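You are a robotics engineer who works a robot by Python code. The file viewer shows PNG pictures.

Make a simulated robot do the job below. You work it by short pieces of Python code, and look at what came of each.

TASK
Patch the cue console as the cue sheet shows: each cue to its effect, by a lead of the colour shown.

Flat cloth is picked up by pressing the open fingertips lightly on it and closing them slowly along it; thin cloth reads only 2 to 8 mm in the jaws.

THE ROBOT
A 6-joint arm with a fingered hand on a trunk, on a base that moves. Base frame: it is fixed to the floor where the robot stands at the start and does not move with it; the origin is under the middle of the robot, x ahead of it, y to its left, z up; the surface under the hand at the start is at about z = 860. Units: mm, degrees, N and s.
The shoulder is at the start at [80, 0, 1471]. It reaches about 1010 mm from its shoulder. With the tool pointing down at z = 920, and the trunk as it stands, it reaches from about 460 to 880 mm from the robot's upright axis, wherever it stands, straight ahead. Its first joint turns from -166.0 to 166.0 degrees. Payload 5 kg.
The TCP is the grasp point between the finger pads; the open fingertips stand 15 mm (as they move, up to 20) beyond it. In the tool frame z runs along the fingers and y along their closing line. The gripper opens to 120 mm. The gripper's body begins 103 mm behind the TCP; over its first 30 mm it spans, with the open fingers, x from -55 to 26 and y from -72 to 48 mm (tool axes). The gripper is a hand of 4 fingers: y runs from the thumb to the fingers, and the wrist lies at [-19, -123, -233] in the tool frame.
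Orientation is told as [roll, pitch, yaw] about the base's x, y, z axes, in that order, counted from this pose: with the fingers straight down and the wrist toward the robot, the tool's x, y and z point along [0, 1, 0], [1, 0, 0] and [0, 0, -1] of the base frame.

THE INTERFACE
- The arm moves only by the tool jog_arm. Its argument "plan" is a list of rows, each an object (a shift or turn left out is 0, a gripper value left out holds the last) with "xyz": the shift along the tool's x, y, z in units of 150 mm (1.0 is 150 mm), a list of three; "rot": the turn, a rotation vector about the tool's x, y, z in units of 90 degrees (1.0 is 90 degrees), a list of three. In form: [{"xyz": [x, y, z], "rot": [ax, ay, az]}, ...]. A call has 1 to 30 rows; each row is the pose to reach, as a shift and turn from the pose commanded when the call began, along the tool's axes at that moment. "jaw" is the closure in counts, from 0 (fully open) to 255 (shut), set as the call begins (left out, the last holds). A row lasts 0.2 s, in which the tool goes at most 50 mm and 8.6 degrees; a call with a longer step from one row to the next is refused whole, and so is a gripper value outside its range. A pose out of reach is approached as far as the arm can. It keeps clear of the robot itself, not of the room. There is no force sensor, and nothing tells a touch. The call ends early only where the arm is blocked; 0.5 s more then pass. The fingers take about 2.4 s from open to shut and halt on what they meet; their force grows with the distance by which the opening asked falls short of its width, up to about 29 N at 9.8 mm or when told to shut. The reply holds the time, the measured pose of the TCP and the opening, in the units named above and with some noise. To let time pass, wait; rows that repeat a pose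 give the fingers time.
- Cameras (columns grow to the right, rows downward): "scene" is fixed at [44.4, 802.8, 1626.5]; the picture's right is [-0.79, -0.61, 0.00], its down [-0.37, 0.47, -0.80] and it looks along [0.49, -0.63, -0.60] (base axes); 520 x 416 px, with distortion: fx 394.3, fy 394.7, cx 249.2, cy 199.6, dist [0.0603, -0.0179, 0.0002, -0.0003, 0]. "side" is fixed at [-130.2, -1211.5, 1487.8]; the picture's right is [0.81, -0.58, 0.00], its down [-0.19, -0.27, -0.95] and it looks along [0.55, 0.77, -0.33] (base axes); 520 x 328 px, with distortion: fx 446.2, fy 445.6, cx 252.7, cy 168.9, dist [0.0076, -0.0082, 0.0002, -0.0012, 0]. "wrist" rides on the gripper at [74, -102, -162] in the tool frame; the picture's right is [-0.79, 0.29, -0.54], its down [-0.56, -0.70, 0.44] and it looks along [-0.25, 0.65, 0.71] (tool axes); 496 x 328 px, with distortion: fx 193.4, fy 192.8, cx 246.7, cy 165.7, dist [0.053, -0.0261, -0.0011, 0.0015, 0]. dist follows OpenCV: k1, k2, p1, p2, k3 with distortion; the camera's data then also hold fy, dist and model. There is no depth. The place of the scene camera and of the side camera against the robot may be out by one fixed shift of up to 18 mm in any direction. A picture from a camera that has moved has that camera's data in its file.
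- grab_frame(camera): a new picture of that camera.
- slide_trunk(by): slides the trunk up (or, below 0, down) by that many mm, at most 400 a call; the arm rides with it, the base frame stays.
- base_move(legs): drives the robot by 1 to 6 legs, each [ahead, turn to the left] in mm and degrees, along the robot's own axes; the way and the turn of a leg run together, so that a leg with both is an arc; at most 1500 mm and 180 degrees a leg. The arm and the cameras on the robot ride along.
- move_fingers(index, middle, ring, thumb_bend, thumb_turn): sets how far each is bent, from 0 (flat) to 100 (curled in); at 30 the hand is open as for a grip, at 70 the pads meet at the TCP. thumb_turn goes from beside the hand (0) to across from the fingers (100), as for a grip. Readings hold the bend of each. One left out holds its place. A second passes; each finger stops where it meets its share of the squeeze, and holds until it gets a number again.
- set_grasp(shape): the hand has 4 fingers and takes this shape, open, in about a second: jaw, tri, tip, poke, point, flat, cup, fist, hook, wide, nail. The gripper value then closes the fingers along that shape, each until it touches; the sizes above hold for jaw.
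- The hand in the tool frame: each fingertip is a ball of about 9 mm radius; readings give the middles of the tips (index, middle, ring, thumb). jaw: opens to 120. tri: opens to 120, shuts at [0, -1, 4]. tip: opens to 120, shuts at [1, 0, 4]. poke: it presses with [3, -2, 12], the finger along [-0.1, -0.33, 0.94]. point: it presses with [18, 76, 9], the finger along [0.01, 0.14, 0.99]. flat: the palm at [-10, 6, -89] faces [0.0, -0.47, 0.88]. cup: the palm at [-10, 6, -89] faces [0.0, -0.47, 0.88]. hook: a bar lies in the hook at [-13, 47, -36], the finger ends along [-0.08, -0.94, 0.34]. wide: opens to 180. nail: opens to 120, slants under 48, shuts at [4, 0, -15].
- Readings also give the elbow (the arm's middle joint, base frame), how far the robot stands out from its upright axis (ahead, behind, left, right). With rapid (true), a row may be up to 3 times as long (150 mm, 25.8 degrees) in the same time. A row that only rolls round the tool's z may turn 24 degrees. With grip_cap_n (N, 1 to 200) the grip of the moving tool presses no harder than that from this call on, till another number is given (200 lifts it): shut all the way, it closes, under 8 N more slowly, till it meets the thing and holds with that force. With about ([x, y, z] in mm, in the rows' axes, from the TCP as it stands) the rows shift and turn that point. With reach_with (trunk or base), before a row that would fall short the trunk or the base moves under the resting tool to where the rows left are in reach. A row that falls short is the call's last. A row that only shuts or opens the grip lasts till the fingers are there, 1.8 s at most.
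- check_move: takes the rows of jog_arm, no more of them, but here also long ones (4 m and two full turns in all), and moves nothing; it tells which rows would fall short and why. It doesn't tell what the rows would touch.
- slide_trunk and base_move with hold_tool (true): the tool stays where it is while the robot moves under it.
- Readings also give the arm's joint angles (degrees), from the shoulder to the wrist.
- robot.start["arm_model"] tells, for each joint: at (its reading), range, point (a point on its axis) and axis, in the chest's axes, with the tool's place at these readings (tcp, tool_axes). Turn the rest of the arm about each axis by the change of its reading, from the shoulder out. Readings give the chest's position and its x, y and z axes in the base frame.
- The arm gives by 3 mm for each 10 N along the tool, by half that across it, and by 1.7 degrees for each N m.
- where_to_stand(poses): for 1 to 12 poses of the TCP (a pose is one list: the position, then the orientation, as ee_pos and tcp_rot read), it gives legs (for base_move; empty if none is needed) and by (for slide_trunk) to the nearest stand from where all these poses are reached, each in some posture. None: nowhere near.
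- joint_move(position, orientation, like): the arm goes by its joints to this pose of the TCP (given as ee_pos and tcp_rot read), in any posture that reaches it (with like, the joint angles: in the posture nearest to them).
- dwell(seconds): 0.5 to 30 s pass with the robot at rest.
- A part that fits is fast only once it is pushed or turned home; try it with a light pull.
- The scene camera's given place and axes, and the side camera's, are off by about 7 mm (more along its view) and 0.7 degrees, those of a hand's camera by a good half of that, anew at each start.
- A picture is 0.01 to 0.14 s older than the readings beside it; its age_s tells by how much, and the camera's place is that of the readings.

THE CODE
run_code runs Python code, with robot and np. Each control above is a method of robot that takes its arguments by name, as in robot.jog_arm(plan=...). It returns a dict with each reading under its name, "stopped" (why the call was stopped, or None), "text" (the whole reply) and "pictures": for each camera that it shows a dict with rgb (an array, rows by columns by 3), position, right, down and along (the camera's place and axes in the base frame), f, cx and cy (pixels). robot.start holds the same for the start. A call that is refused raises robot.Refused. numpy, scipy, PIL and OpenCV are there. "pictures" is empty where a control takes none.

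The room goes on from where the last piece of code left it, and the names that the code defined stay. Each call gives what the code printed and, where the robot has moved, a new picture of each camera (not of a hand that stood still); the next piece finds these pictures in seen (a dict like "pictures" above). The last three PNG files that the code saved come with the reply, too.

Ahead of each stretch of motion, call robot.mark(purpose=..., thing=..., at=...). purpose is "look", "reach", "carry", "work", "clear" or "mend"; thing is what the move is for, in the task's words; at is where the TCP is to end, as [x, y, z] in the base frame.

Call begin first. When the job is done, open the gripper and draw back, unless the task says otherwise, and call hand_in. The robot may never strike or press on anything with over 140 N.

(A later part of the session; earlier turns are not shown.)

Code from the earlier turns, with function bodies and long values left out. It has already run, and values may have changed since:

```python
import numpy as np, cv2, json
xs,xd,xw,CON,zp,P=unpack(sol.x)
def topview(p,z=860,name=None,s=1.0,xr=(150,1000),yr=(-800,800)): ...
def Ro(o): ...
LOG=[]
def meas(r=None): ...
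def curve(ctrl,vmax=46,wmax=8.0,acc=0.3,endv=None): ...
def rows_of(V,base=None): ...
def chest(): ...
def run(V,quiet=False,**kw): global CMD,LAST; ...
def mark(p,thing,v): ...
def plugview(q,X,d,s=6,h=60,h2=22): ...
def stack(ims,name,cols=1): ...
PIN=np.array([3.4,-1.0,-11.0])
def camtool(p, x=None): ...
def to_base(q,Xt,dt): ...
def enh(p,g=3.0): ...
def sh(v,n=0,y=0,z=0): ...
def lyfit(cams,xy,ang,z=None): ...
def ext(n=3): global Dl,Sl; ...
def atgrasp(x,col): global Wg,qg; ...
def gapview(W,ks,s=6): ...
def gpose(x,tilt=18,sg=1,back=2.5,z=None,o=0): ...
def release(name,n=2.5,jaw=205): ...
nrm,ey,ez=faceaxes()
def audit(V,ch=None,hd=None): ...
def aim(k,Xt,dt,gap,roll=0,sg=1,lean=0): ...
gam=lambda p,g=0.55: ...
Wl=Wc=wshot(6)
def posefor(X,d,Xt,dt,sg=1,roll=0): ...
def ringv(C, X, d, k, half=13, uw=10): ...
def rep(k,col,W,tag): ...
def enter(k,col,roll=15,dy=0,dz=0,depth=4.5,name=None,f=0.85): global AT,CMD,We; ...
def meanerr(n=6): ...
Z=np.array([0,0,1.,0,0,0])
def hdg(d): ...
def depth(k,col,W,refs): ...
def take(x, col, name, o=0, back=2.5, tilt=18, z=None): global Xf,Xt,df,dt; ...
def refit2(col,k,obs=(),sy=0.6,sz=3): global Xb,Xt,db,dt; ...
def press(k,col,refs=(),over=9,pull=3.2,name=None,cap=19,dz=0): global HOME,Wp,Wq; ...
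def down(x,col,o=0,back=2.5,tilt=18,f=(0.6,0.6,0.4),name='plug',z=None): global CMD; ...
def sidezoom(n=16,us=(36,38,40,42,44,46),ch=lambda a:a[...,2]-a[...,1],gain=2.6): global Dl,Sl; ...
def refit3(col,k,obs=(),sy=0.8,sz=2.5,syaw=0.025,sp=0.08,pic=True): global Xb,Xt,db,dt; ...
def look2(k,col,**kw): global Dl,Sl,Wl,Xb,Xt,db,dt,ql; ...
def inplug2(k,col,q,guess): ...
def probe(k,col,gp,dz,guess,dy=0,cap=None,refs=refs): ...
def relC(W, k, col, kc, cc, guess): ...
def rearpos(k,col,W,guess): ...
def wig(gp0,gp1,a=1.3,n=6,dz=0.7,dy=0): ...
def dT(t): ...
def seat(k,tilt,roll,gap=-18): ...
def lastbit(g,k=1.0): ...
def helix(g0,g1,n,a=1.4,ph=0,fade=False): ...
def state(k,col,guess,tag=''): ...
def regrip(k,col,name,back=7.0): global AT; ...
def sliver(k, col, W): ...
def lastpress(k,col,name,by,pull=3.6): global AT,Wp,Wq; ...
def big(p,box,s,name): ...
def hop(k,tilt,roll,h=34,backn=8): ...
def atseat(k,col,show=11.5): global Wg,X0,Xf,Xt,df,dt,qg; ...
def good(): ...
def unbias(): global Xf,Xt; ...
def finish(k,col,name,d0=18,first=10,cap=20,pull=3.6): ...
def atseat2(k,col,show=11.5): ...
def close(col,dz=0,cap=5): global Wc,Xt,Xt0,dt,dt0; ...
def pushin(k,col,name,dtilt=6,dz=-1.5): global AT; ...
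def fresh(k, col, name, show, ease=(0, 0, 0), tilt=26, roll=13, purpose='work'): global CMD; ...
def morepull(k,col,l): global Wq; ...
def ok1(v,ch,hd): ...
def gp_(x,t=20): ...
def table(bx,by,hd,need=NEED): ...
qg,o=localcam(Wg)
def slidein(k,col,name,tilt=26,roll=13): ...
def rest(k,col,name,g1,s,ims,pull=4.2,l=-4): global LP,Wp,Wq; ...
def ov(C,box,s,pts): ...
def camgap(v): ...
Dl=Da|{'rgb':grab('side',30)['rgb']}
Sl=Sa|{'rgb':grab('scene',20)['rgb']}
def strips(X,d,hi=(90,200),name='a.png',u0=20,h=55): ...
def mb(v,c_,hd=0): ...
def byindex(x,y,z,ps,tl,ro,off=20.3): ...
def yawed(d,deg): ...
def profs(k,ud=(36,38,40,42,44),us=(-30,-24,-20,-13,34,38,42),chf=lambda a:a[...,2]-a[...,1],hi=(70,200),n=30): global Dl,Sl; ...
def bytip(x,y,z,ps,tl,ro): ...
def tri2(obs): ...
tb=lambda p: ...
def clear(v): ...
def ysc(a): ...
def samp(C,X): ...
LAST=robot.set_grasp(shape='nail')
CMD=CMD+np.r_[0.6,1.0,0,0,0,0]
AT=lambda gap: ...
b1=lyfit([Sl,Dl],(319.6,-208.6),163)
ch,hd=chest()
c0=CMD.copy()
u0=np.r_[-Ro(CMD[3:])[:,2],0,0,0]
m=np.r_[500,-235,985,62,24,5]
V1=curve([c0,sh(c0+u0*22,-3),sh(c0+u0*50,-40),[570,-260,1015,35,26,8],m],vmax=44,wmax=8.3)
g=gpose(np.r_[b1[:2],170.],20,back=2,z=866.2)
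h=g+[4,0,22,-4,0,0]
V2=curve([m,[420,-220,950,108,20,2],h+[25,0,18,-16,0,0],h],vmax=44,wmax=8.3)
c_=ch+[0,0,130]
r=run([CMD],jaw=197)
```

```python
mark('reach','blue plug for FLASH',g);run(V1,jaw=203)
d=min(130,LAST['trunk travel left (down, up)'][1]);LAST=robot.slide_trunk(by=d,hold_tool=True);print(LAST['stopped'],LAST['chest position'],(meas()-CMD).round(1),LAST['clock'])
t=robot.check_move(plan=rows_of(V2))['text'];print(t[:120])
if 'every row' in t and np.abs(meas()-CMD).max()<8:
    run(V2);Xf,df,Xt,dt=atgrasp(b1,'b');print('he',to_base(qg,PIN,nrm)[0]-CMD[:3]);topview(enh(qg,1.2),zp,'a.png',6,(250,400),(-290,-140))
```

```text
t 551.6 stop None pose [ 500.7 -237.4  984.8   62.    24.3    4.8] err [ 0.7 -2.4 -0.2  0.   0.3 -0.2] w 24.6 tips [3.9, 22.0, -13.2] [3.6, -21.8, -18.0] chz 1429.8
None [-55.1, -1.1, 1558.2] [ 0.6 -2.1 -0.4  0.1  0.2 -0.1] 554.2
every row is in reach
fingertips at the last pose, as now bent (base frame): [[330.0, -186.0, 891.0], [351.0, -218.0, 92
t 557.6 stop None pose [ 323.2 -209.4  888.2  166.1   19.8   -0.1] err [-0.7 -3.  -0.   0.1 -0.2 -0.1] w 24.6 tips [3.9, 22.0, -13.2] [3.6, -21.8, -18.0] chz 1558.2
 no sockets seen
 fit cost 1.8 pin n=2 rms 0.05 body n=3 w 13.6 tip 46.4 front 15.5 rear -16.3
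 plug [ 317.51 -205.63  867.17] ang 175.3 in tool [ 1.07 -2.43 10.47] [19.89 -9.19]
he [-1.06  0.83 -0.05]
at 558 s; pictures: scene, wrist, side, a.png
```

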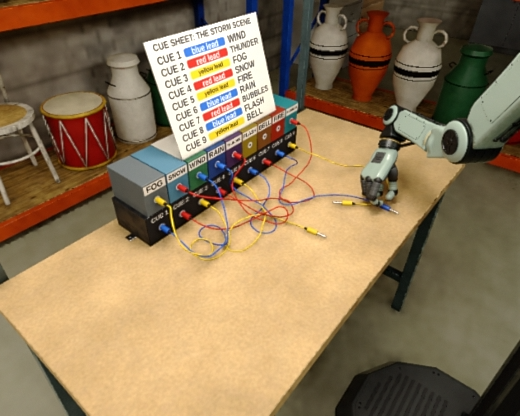

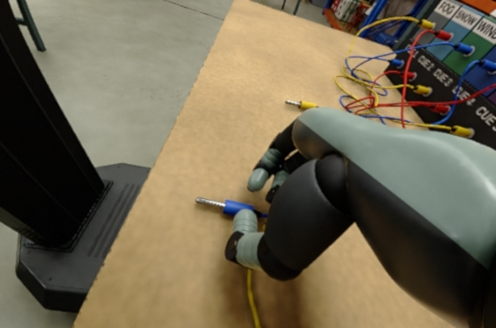

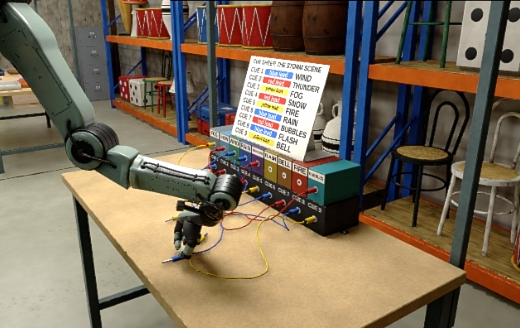

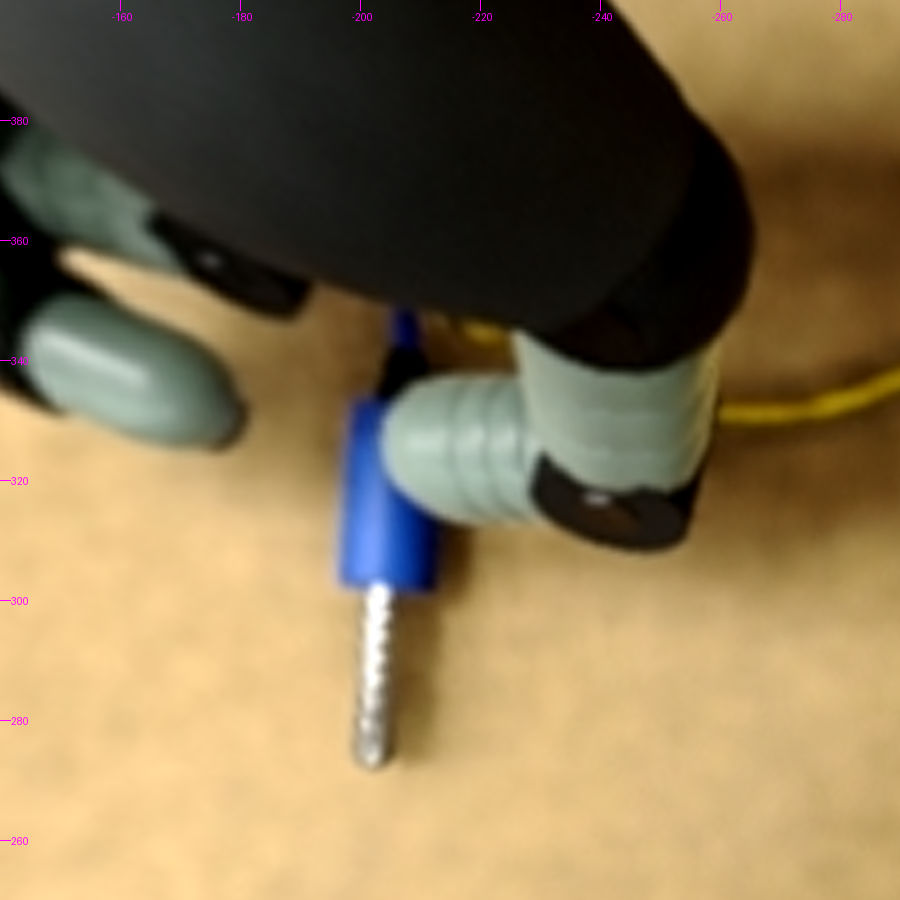

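```python
x=np.r_[Xf[:2],175.3];print(take(x,'b','blue plug for FLASH',z=866.2,back=2.5,tilt=20));plugview(enh(camtool(Wc),1.2),Xt,dt,s=7,h=65,h2=40).save('b.png')
```

```text
no sockets seen
 fit cost 2.0 pin n=2 rms 0.08 body n=3 w 13.6 tip 46.4 front 15.6 rear -16.3
 plug [ 317.48 -205.63  867.17] ang 175.3 in tool [ 1.1  -2.43 10.48] [19.89 -9.22]
 hand err [-1.1  0.8 -0. ]
t 559.0 stop None pose [ 321.2 -207.9  866.6  175.7   20.2    0.1] err [ 1.3 -2.1  0.4  0.4  0.2  0.1] w 24.6 tips [3.9, 21.0, -14.7] [3.6, -21.8, -18.0] chz 1558.2
 no sockets seen
 fit cost 0.6 pin n=3 rms 0.04 body n=3 w 13.6 tip 45.9 front 15.5 rear -16.1
 plug [ 319.53 -205.52  867.17] ang 176.5 in tool [  5.38  -1.22 -11.32] [20.14 -0.74]
 fit cost 1.9 pin n=2 rms 0.04 body n=3 w 13.8 tip 43.4 front 15.9 rear -16.1
 closed w 11.2 [5.1, 13.4, -13.8] [3.0, -17.8, -17.5] in tool [  5.29  -2.83 -10.76] [20.11 -2.65] ym -3.1 hz 12.3/11.9
True
at 560 s; pictures: scene, wrist, side, b.png
```

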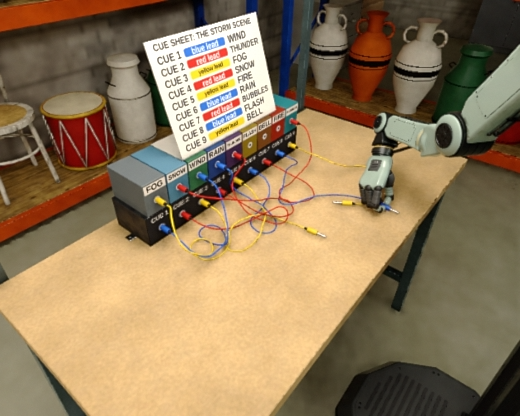

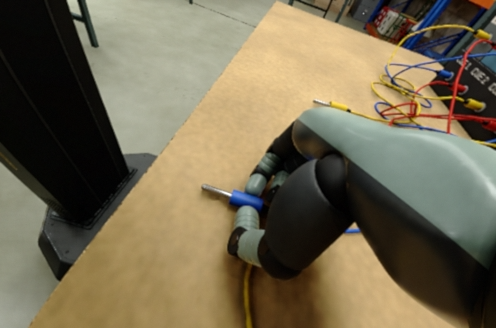

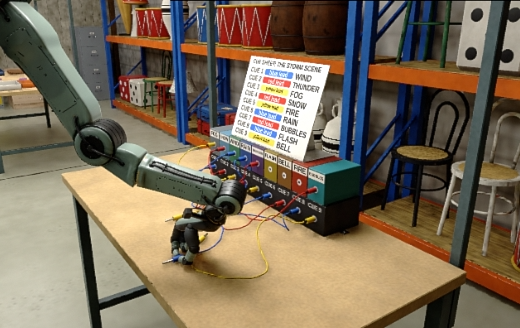

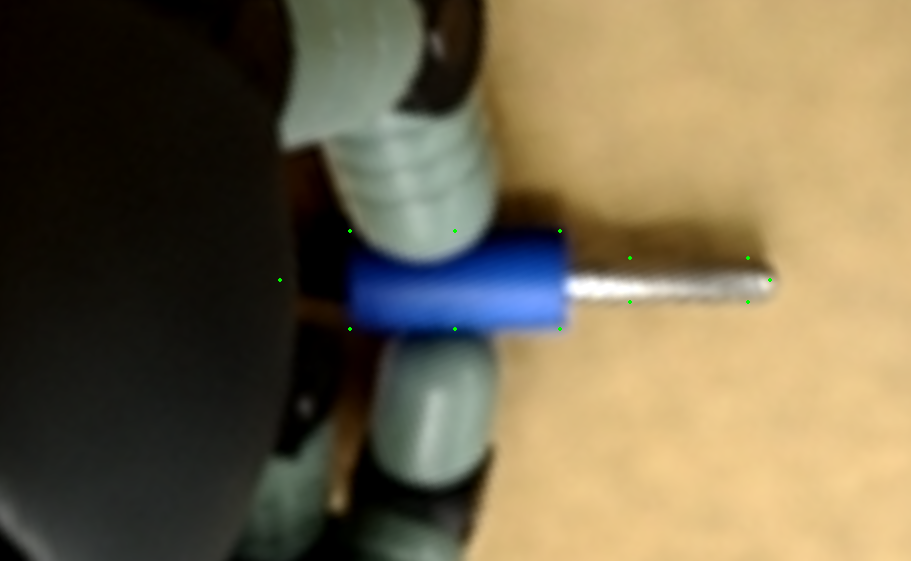

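```python
k='E6';pi=aim(k,Xt,dt,15,15);g=CMD.copy();ch,hd=chest()
V=np.r_[[g+[1,0,7,0,0,0],g+[4,0,15,-1,0,0]],curve([g+[4,0,15,-1,0,0],g+[28,-8,48,-16,0,0],[420,-225,965,112,22,4],[520,-185,1010,55,22,9],sh(pi,-75,-15,8)+[0,0,0,10,0,0],sh(pi,-30,0,1),pi],vmax=40,wmax=8.3)]
print(audit(V),[mb(v,ch,hd)[0] for v in V][:8],min(camgap(v) for v in V),len(V))
t=robot.check_move(plan=rows_of(V[:30]))['text'];print(t[:160])
if 'every row' in t:
    mark('carry','blue plug into FLASH',pi);run(V,grip_cap_n=9);look2(k,'b');profs(k,hi=(140,200))
```

```text
rows 27 margin 2 bend 54 step 13 elbow x 150 (>15) z 1157 gap 59 qend [ -1.  27.  71. -24. -84. 103.] [3, 2, 2, 2, 3, 4, 6, 9] 77.93451962236497 27
every row is in reach
fingertips at the last pose, as now bent (base frame): [[678.0, -80.0, 999.0], [650.0, -70.0, 1035.0], [626.0, -66.0, 1038.0], [677.0, -49
t 565.9 stop None pose [679.5 -66.3 995.8  -3.5  19.1  14.9] err [ 0.9 -2.1 -2.2  0.4 -0.3 -0.1] w 6.1 tips [4.7, 11.4, -14.2] [3.1, -16.1, -16.9] chz 1558.2
 sockets ['E6', 'E7'] shift [ 0.43  1.48 -0.3  -0.02  0.01  0.01] cost 1.0
 fit cost 1.0 pin n=11 rms 0.05 body n=3 w 13.7 tip nan front 15.7 rear -15.8
 ym -3.3 in hand [ 4.36 -3.44 -7.5 ] [21.28 -2.85] tip rel socket [-14.21  -0.26  -6.15] yaw,pitch [ 0.98 -1.39]
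 hand err [ 0.5 -2.5 -1.9]
e2 [-0.02 -0.38 -0.92]
e2 [ 0.02 -0.58  0.82]
[-8 -7 -6 -5 -4 -3 -2 -1  0  1  2  3  4  5  6  7  8]
36 [14 14 15 15 15 15 14 14 14 13 12 10  9  8  8  8  9] [-16 -16 -17 -17 -17 -17 -16 -14 -12 -10  -8  -7  -7  -7  -7  -7  -8]
38 [25 25 24 22 19 17 14 11 10 10  9  8  9  9 10 12 13] [-25 -26 -26 -24 -23 -20 -17 -13 -11  -9  -7  -6  -7  -8 -10 -12 -15]
40 [45 44 42 38 33 29 24 18 16 14 12 11 11 12 13 16 19] [-38 -38 -37 -35 -32 -29 -26 -21 -18 -17 -15 -14 -14 -14 -17 -21 -26]
42 [68 66 65 63 55 48 41 31 26 24 22 20 21 24 27 33 37] [-51 -50 -49 -47 -43 -40 -37 -33 -31 -29 -27 -26 -25 -27 -30 -35 -40]
44 [80 79 80 80 74 67 59 49 42 40 40 39 39 41 45 52 60] [-58 -56 -55 -53 -51 -49 -49 -47 -44 -43 -42 -40 -40 -41 -43 -46 -49]
ring [60.8 -6. ]
[-8 -7 -6 -5 -4 -3 -2 -1  0  1  2  3  4  5  6  7  8]
-30 [21 22 24 27 35 46 56 65 71 72 67 57 45 32 20 15 12] [ 3  7 11 15 20 25 28 31 32 32 29 25 21 16 10  6  3]
-24 [22 22 22 24 26 30 36 41 45 44 40 34 31 31 32 34 38] [ 2  4  7 10 13 16 19 21 21 20 18 15 10  6  2 -3 -6]
-20 [22 22 22 21 19 17 16 15 15 16 19 25 34 44 51 54 57] [ 5  8  9 11 14 15 16 16 16 14 12  9  7  3 -1 -5 -8]
-13 [37 42 45 44 40 34 28 22 17 15 15 19 26 31 40 53 64] [20 23 27 29 30 31 32 31 30 29 28 25 22 18 14  9  4]
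34 [42 39 35 33 33 35 40 47 55 62 73 83 93 97 98 94 88] [-30 -30 -28 -27 -26 -26 -25 -26 -26 -27 -28 -29 -30 -30 -31 -32 -31]
38 [69 65 61 55 51 46 41 38 38 42 48 56 61 64 63 60 56] [-48 -46 -44 -42 -40 -39 -38 -37 -36 -37 -37 -38 -39 -41 -42 -42 -43]
42 [62 61 60 59 55 49 42 38 37 41 46 52 55 57 58 59 60] [-57 -55 -54 -52 -50 -48 -47 -45 -45 -44 -45 -46 -47 -49 -50 -52 -52]
ring [61.6  5.3]
at 566 s; pictures: scene, wrist, side, b.png, a.png
```

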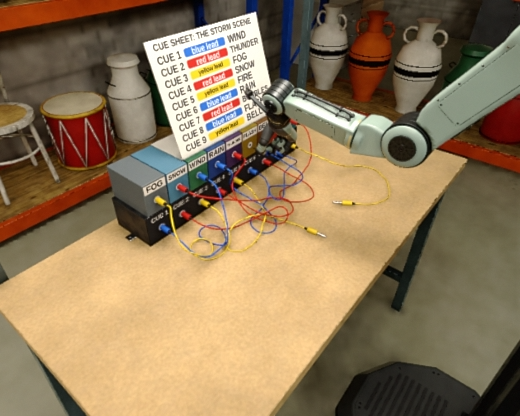

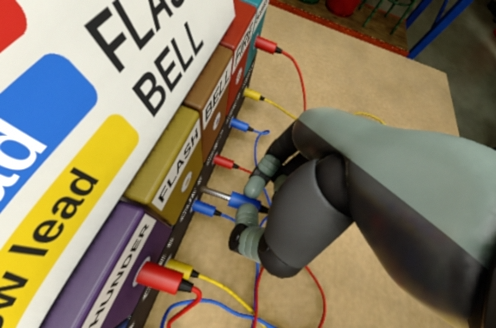

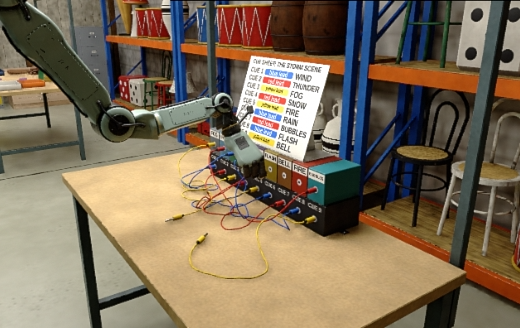

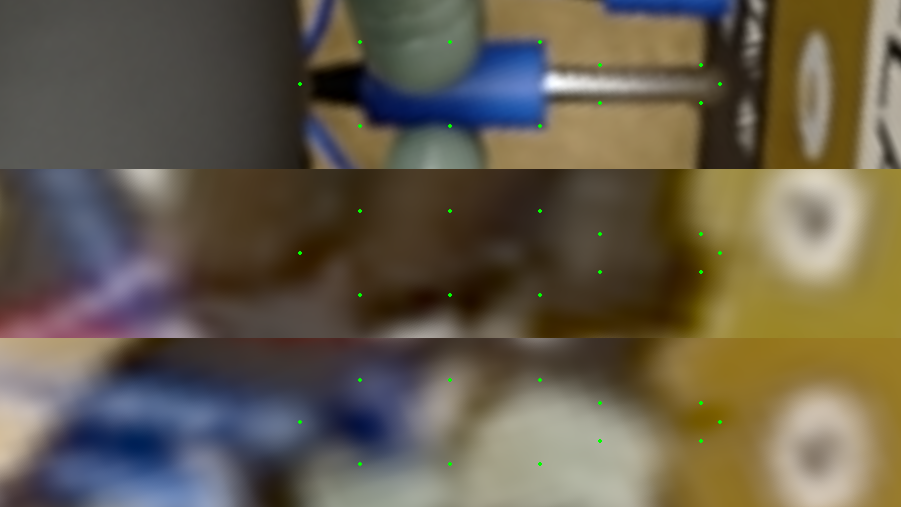

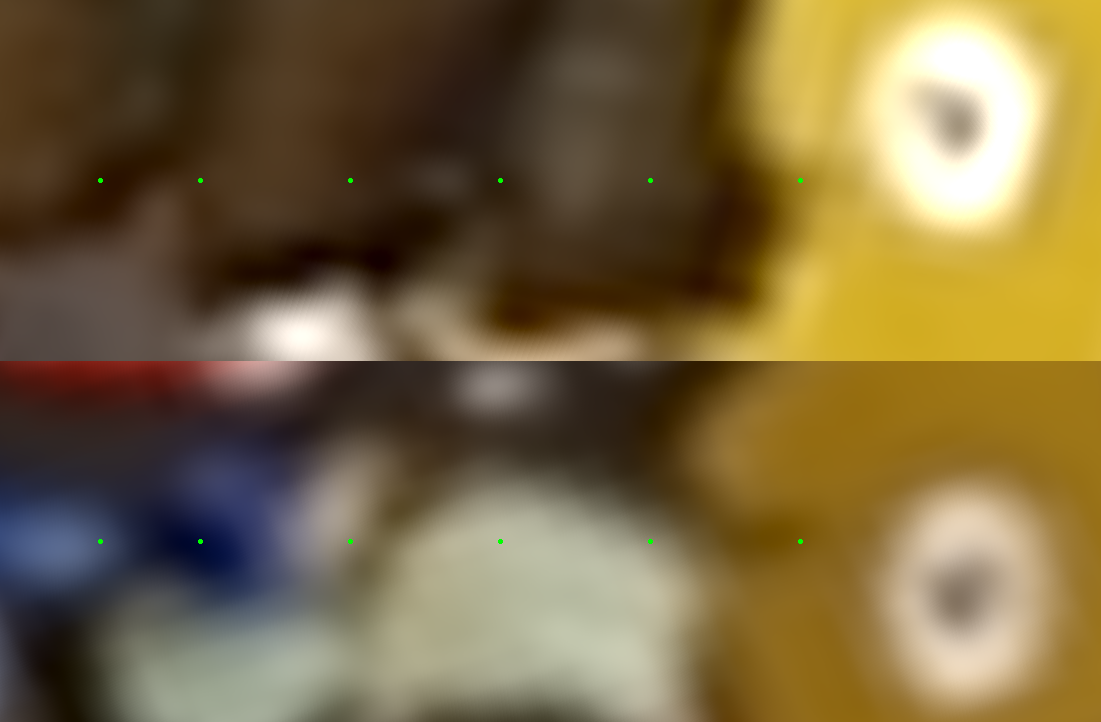

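```python
refit3('b',k,[(Dl,43,1.3,0.9),(Sl,40,0.4,0.6),(Sl,-20,-0.3,0.8)],pic=False)
enter(k,'b',roll=15,name='blue plug into FLASH',f=0.65);print(camgap(AT(-4.5)),camgap(AT(-21.3)),AT(-21.3))
```

```text
fit cost 2.1 pin n=11 rms 0.06 body n=3 w 13.7 tip nan front 15.7 rear -15.8
 ym -3.3 in hand [ 4.21 -3.31 -7.25] [21.33 -2.73] tip rel socket [-14.27  -0.38  -6.52] yaw,pitch [ 0.89 -1.47]
  rows 1 margin 36 bend 61 step 0 elbow x 337 (>15) z 1240 gap 19 qend [ -1.  33.  61. -25. -79. 105.]
t 567.4 stop None pose [ 697.8  -66.3 1002.5   -3.6   20.5   14.9] err [ 0.1 -0.4  1.1  0.4 -0.1 -0.1] w 6.1 tips [4.7, 11.4, -14.2] [3.2, -15.9, -16.0] chz 1558.2
  entered slip 0.0 side [-0.1 -0.1 -0.1] pin [-0.3 -0.2 -0.4] showing 22.9 (hc 28) abs 22.7 load [ 0.5  0.2 -0.4] w 6.1
63.59871384949918 46.80206024681456 [ 714.55  -66.31 1001.36   -3.97   20.59   15.01]
at 567 s; pictures: scene, wrist, side, a.png
```

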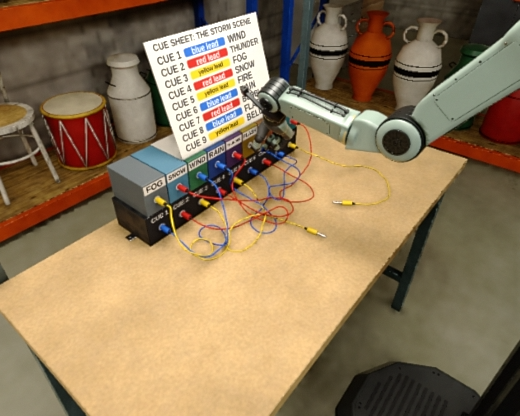

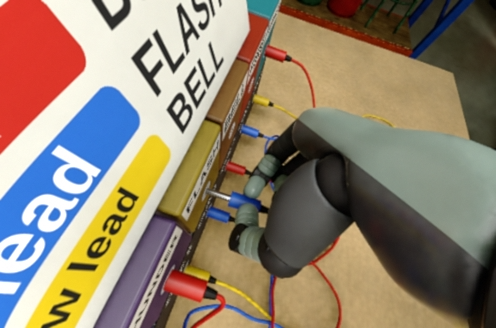

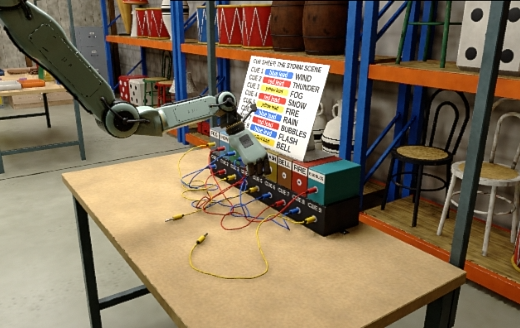

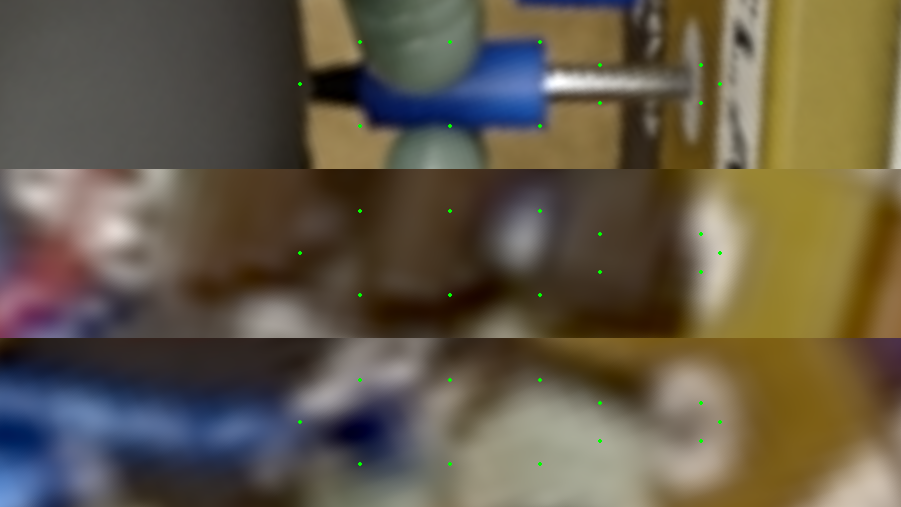

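```python
def slidein(k,col,name,tilt=26,roll=13,cap=14):
    mark('work','press home the '+name,AT(-18))
    run([AT(-8),AT(-12),AT(-16),AT(-19),AT(-21.3)],quiet=True,grip_cap_n=cap);W,s,l=state(k,col,12,'slid in')
    if s>15 or LAST['gripper_width']<4: stack(gapview(W,[k],8),'a.png');print('SHORT');return False
    return fresh(k,col,name,s,ease=(min(l,0),0,0),tilt=tilt,roll=roll)
print(slidein(k,'b','blue plug in FLASH',tilt=26,roll=14,cap=11))
```

```text
slid in showing 11.6 (front says 12.5) load [-2.4 -1.1  0.1] [-4.3 -0.4  0.4] in tool [ 2.9 -4.3 -7.4] w 5.7
 no sockets seen
 fit cost 0.9 pin n=1 rms 0.00 body n=3 w 14.3 tip nan front 15.7 rear -17.6
 off [0.5 0.9 0. ] hdg -1.1 in tool [ 7.5  -1.42 -8.94] [26.01  0.22] he [-0.4  1.3  2.3]
 unbiased [ 6.47 -1.43 -9.44]
t 572.1 stop None pose [708.5 -63.3 995.4  -1.   26.   14.1] err [-1.   0.8  1.8  0.1  0.   0.1] w 9.2 tips [4.6, 12.3, -14.9] [3.6, -15.8, -16.9] chz 1557.6
 fix [ 0.   0.  -2.9] depth 17.7 rows 2 margin 41 bend 62 step 2 elbow x 318 (>15) z 1226 gap 10 qend [ -1.  31.  62. -26. -73. 107.]
  half showing 8.7 (front says 8.2) load [-5.6 -0.5  0.8] [-6.2 -0.7  1.9] in tool [  7.3  -2.2 -13.9] w 8.4
  pressed showing -0.1 (front says 0.2) load [-8.   0.3  1.6] [-7.1  1.2  0.9] in tool [  7.5  -2.5 -12.8] w 9.3
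  pulled showing 0.6 (front says 0.4) load [1.3 0.  2.1] [1.2 1.  1.6] in tool [  9.4  -2.5 -11.3] w 7.6
True
at 576 s; pictures: scene, wrist, side, b.png, a.png
```

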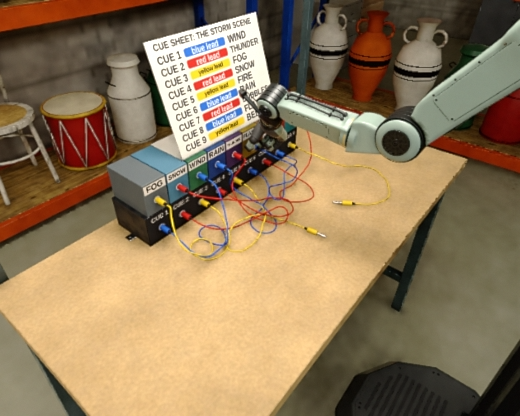

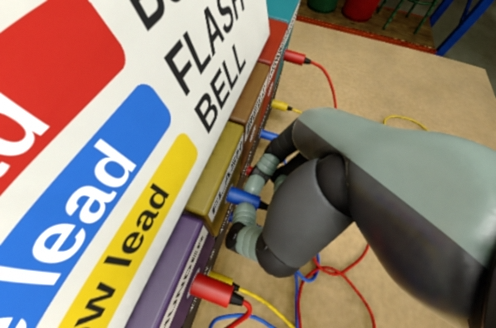

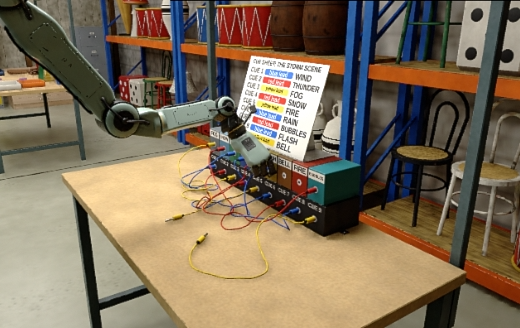

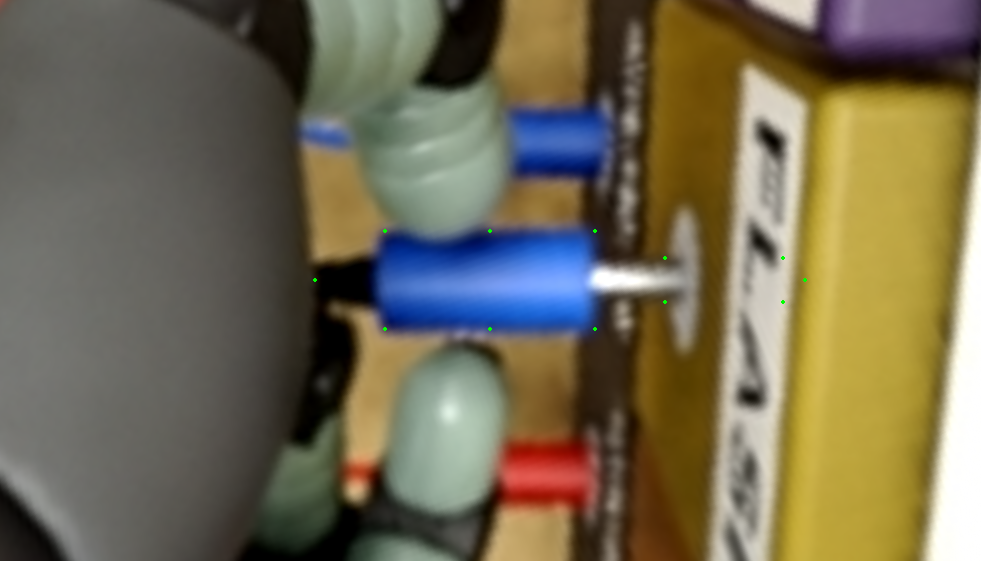

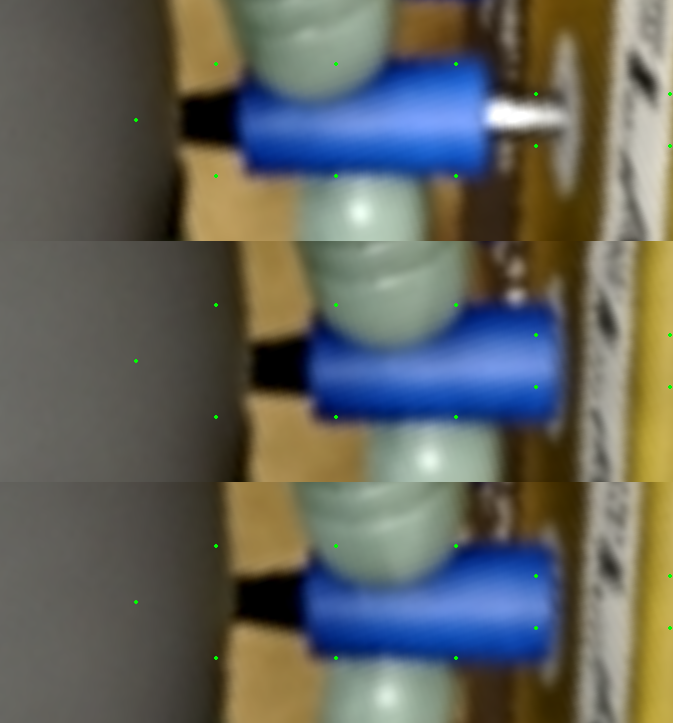

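```python
release('blue plug in FLASH',1.5,jaw=200);print(LAST['gripper_width'])
ext(12);y2=lyfit([Sl,Dl],(419.4,-152),36);yM=lyfit([Sl,Dl],(433,31),184);print(y2,yM)
topview(gam(Sl,0.8),zp,'a.png',2.0,(280,760),(-420,320))
g=gpose(y2,20,back=3.5,z=866.2);h=g+24*Z;c0=CMD.copy();u0=np.r_[-Ro(CMD[3:])[:,2],0,0,0]
V=curve([c0,sh(c0+u0*22,-3),sh(c0+u0*50,-45),[520,-110,1020,18,24,7],h+[15,3,55,-3,0,0],h],vmax=44);print(audit(V));print(V.round(0))
```

```text
14.8
[ 419.57 -151.41   36.83] [433.11  30.54 184.09]
rows 11 margin 32 bend 69 step 11 elbow x 17 (>15) z 1150 gap 28 qend [ 25. -15. 101.  -3. -44.  36.]
[[ 709.  -67. 1005.   -1.   26.   14.]
 [ 681.  -72. 1021.   -0.   26.   14.]
 [ 639.  -79. 1029.    2.   26.   13.]
 [ 598.  -89. 1027.    7.   25.   11.]
 [ 557. -101. 1019.   13.   24.    9.]
 [ 519. -114. 1004.   19.   23.    6.]
 [ 484. -128.  983.   25.   22.    4.]
 [ 454. -140.  956.   30.   21.    2.]
 [ 431. -149.  926.   34.   20.    1.]
 [ 421. -153.  902.   36.   20.    0.]
 [ 417. -154.  890.   37.   20.    0.]]
at 577 s; pictures: scene, wrist, side, a.png
```

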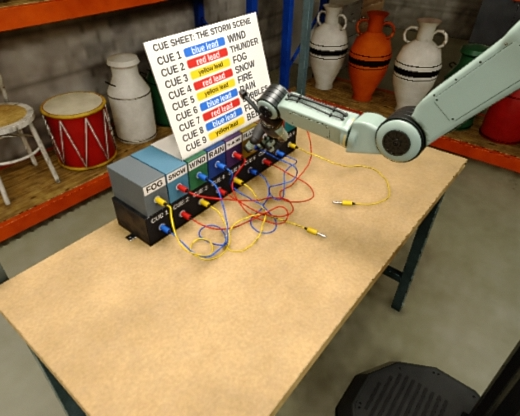

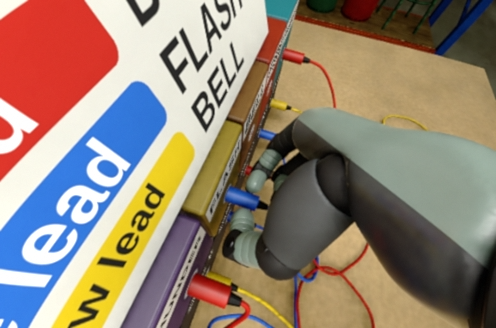

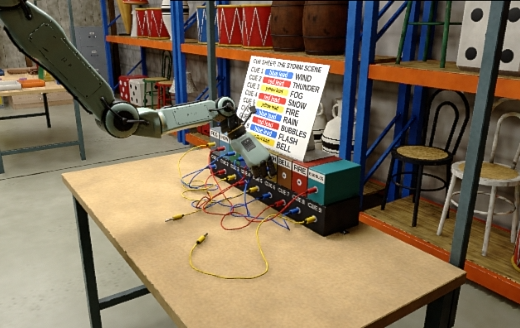

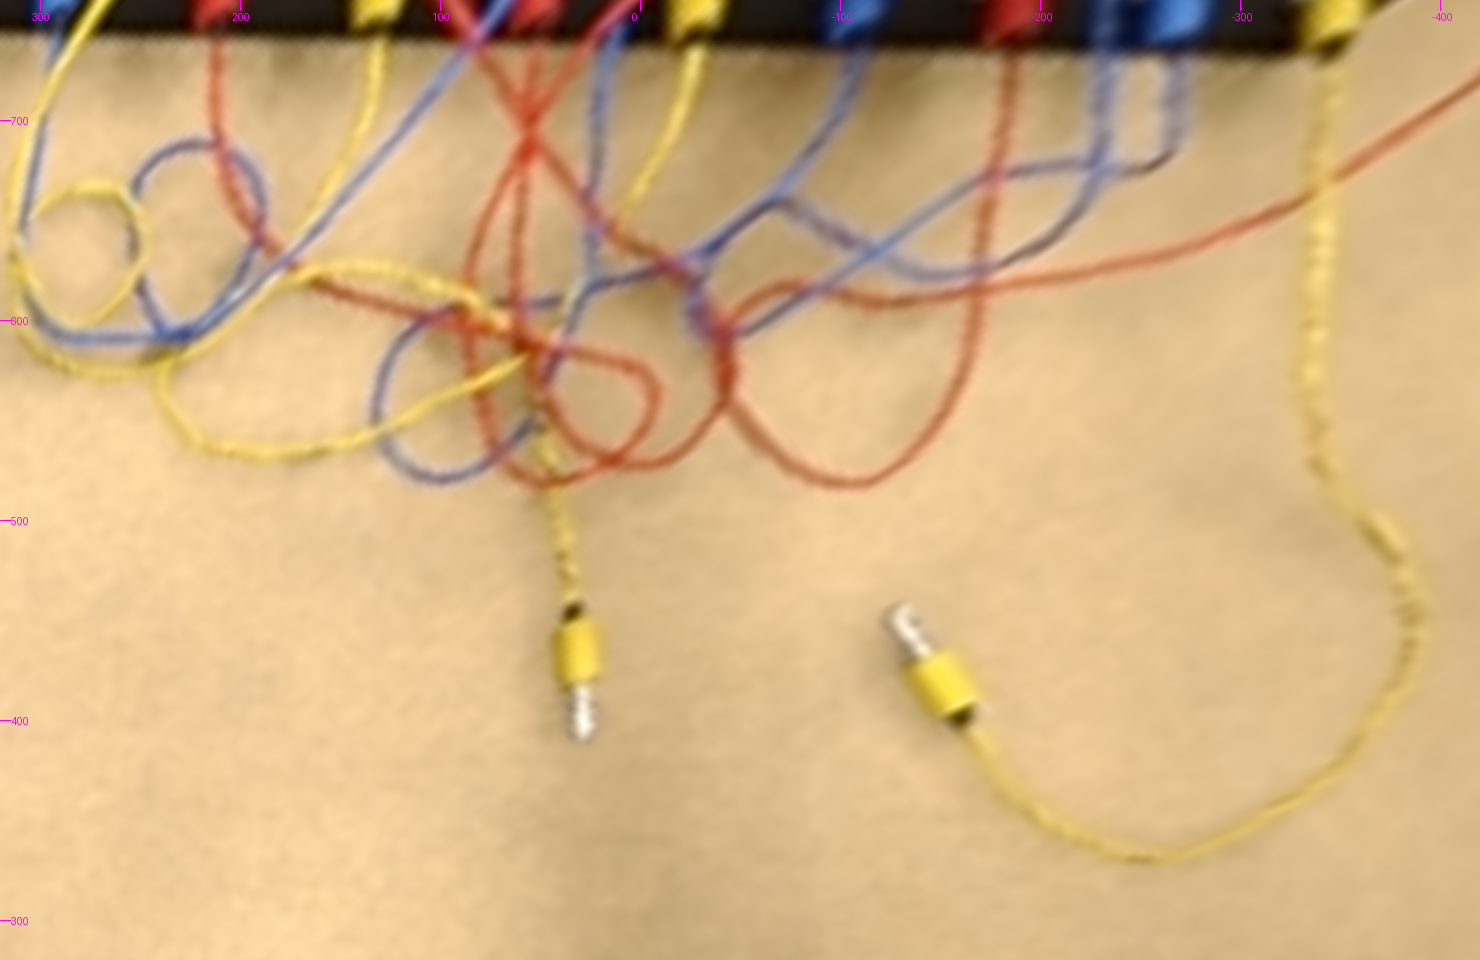

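```python
r=run([CMD],jaw=196)
for tl in (20,17):
    g_=gpose(y2,tl,back=3.5,z=866.2);print(audit([g_]),robot.check_move(plan=rows_of(np.r_[V,[g_+10*Z,g_]]))['text'][:200])
```

```text
t 577.7 stop None pose [718.2 -63.7 993.9  -1.   25.9  14.2] err [-1.   0.6  0.3  0.1 -0.1  0.2] w 28.0 tips [4.0, 22.4, -14.6] [3.0, -24.0, -17.1] chz 1558.8
rows 1 margin 51 bend 96 step 0 elbow x 22 (>15) z 1155 gap 293 qend [ 25. -14.  96.  -4. -40.  37.] every row is in reach
fingertips at the last pose, as now bent (base frame): [[431.0, -174.0, 871.0], [392.0, -169.0, 905.0], [370.0, -181.0, 907.0], [401.0, -137.0, 873.0]]
rows 1 margin 51 bend 96 step 0 elbow x 24 (>15) z 1154 gap 290 qend [ 23. -14.  96.  -8. -43.  40.] every row is in reach
fingertips at the last pose, as now bent (base frame): [[431.0, -174.0, 871.0], [393.0, -168.0, 907.0], [372.0, -179.0, 910.0], [401.0, -137.0, 873.0]]
at 578 s; pictures: scene, wrist, side
```

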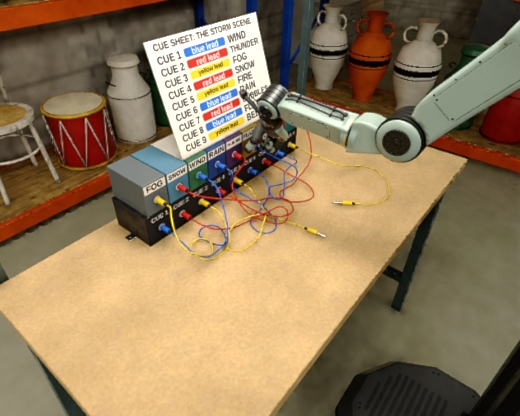

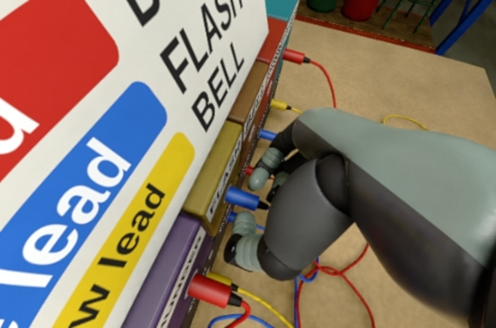

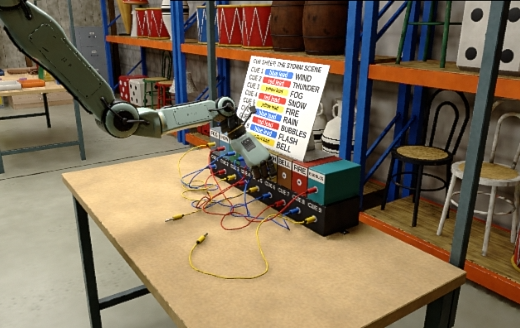

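```python
mark('reach','yellow plug for BELL',g);r=run(V,jaw=203)
if not r['stopped']:
    print(take(y2,'y','yellow plug for BELL',z=866.0,back=3.5,tilt=20));plugview(enh(camtool(Wc),1.0),Xt,dt,s=7,h=65,h2=40).save('b.png')
```

```text
t 580.4 stop None pose [ 417.2 -154.2  889.9   36.7   19.9    0. ] err [ 0.4 -0.7 -0.3 -0.1 -0.1  0. ] w 24.9 tips [4.1, 22.1, -13.8] [2.8, -22.6, -17.2] chz 1558.8
 no sockets seen
 fit cost 2.6 pin n=10 rms 0.14 body n=3 w 14.6 tip 45.0 front 15.7 rear -15.6
 plug [ 420.03 -150.47  867.17] ang 33.8 in tool [-0.6  -3.14 12.18] [19.91  3.08]
 hand err [ 1.2 -1.1  0.1]
t 581.7 stop None pose [ 416.9 -152.4  867.6   34.2   19.9    0.1] err [-0.2  0.   1.6  0.4 -0.1  0.1] w 24.9 tips [4.1, 22.1, -13.8] [2.8, -22.6, -17.2] chz 1558.8
 no sockets seen
 fit cost 3.3 pin n=9 rms 0.17 body n=3 w 14.7 tip 44.9 front 15.8 rear -17.0
 plug [ 418.35 -150.19  867.17] ang 33.8 in tool [ 4.58 -2.1  -9.67] [19.84  0.38]
 fit cost 1.7 pin n=4 rms 0.04 body n=3 w 14.7 tip 45.2 front 15.7 rear -17.6
 closed w 7.9 [5.7, 11.3, -12.9] [3.3, -17.0, -16.8] in tool [ 4.97 -4.85 -9.71] [19.91 -4.83] ym -3.7 hz 10.9/10.8
True
at 583 s; pictures: scene, wrist, side, b.png
```

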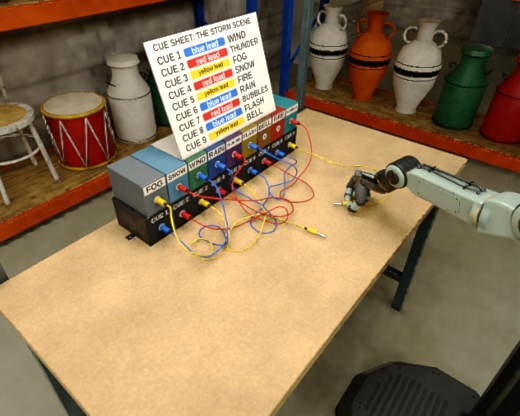

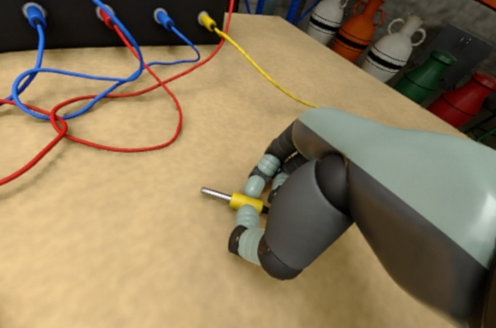

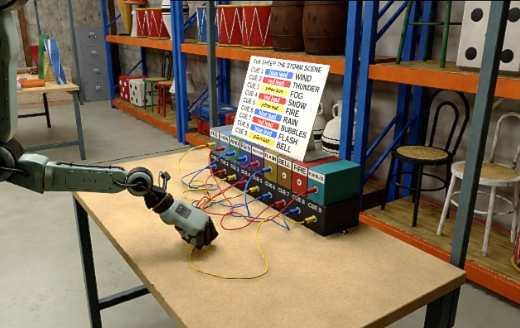

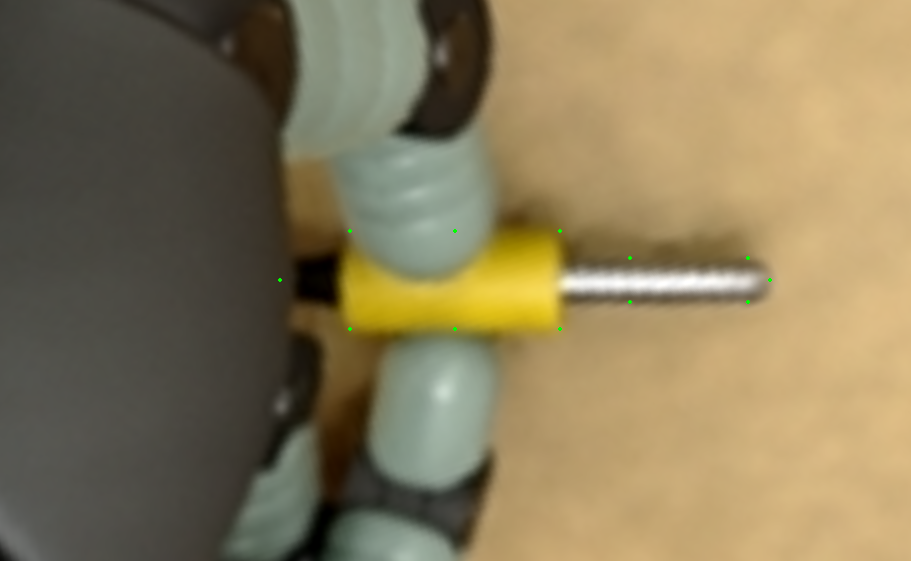

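```python
w=close('y',dz=-1.8,cap=8)
k='E7';e=aim(k,Xt,dt,32,15);g=CMD.copy();pi=aim(k,Xt,dt,15,15)
V=np.r_[[g+[1,0,7,0,0,0],g+[3,0,16,0,0,0]],curve([g+[3,0,16,0,0,0],g+[20,0,60,-3,0,1],[520,-150,990,14,21,8],sh(pi,-75,-3,5),sh(pi,-30,0,1),pi],vmax=40)]
print(audit(V));t=robot.check_move(plan=rows_of(V))['text'];print(t[:100])
if w>6 and 'every row' in t:
    mark('carry','yellow plug into BELL',pi);run(V);look2(k,'y');profs(k,chf=lambda a:a[...,0]-a[...,2],hi=(140,200))
```

```text
fit cost 2.9 pin n=9 rms 0.17 body n=3 w 14.6 tip 45.2 front 15.7 rear -17.7
 closed w 7.9 [6.4, 10.3, -15.1] [3.3, -17.0, -16.8] in tool [  5.14  -4.46 -10.02] [19.9  -5.58] ym -4.2 hz 10.6/11.2
rows 12 margin 28 bend 69 step 9 elbow x 19 (>15) z 1150 gap 58 qend [  7.  29.  69. -23. -82.  99.]
every row is in reach
fingertips at the last pose, as now bent (base frame): [[676.0, -153.0, 1001.0
t 586.8 stop None pose [ 676.6 -141.1  999.8   -6.7   18.5   14.9] err [-0.1  0.8  1.5  0.2  0.1 -0. ] w 6.6 tips [6.4, 10.3, -15.1] [3.3, -17.0, -16.8] chz 1558.4
 sockets ['E7'] shift [ 0.05  0.76 -0.34 -0.02  0.   -0.  ] cost 0.3
 fit cost 1.9 pin n=11 rms 0.10 body n=3 w 14.6 tip nan front 15.7 rear -17.4
 ym -4.2 in hand [ 5.05 -4.32 -9.11] [17.57 -5.22] tip rel socket [-14.7    0.43   1.46] yaw,pitch [-0.6   2.19]
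 hand err [0.2 0.8 0.6]
e2 [ 0.02 -0.43 -0.9 ]
e2 [-0.05 -0.57  0.82]
[-8 -7 -6 -5 -4 -3 -2 -1  0  1  2  3  4  5  6  7  8]
36 [18 19 17 15 13 11 11 11 12 13 14 16 17 18 17 15 12] [26 25 25 24 24 23 22 22 22 21 22 22 22 23 24 24 24]
38 [20 19 17 16 15 15 17 18 21 24 26 29 29 27 24 19 16] [32 31 31 30 30 30 29 28 28 27 27 27 28 29 30 31 32]
40 [31 30 30 29 30 31 33 34 36 37 40 44 45 44 41 36 35] [41 41 41 40 39 38 36 35 34 33 33 35 36 38 40 41 43]
42 [46 46 47 46 46 47 46 45 45 44 45 49 53 54 55 54 53] [50 50 50 48 47 47 45 43 43 42 42 43 44 46 48 50 52]
44 [58 57 57 55 52 50 47 44 42 42 44 49 53 56 58 58 57] [60 59 59 58 55 54 52 51 49 49 49 50 51 54 56 58 60]
ring [59.2  1.9]
[-8 -7 -6 -5 -4 -3 -2 -1  0  1  2  3  4  5  6  7  8]
-30 [ 14  15  19  25  37  58  79  96 105 101  88  68  49  37  29  23  20] [22 30 41 51 64 78 86 91 93 94 92 84 73 63 53 43 37]
-24 [17 16 16 20 29 39 51 60 65 66 59 49 37 27 22 21 21] [24 28 33 39 46 53 60 65 66 64 60 56 51 43 37 31 24]
-20 [18 19 19 19 18 17 16 17 18 17 16 17 22 29 36 40 43] [30 34 36 36 36 34 33 32 32 32 32 34 36 38 37 33 30]
-13 [ 73  90 101 101  93  83  75  68  62  60  59  62  68  74  78  79  77] [63 71 80 85 88 91 92 90 88 86 85 84 81 78 73 65 55]
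34 [30 28 28 30 34 40 49 58 67 76 81 84 85 85 85 85 86] [43 40 37 35 33 32 30 29 29 31 32 33 36 38 38 40 42]
38 [39 38 38 36 34 33 33 36 39 41 42 43 43 43 43 43 43] [56 54 52 50 48 45 43 43 43 43 45 47 49 50 53 55 56]
42 [42 41 39 36 32 29 28 29 31 34 36 38 40 41 41 40 39] [64 62 60 58 57 55 53 52 52 53 54 55 57 60 61 63 65]
ring [58.8 -1.5]
at 587 s; pictures: scene, wrist, side, b.png, a.png
```

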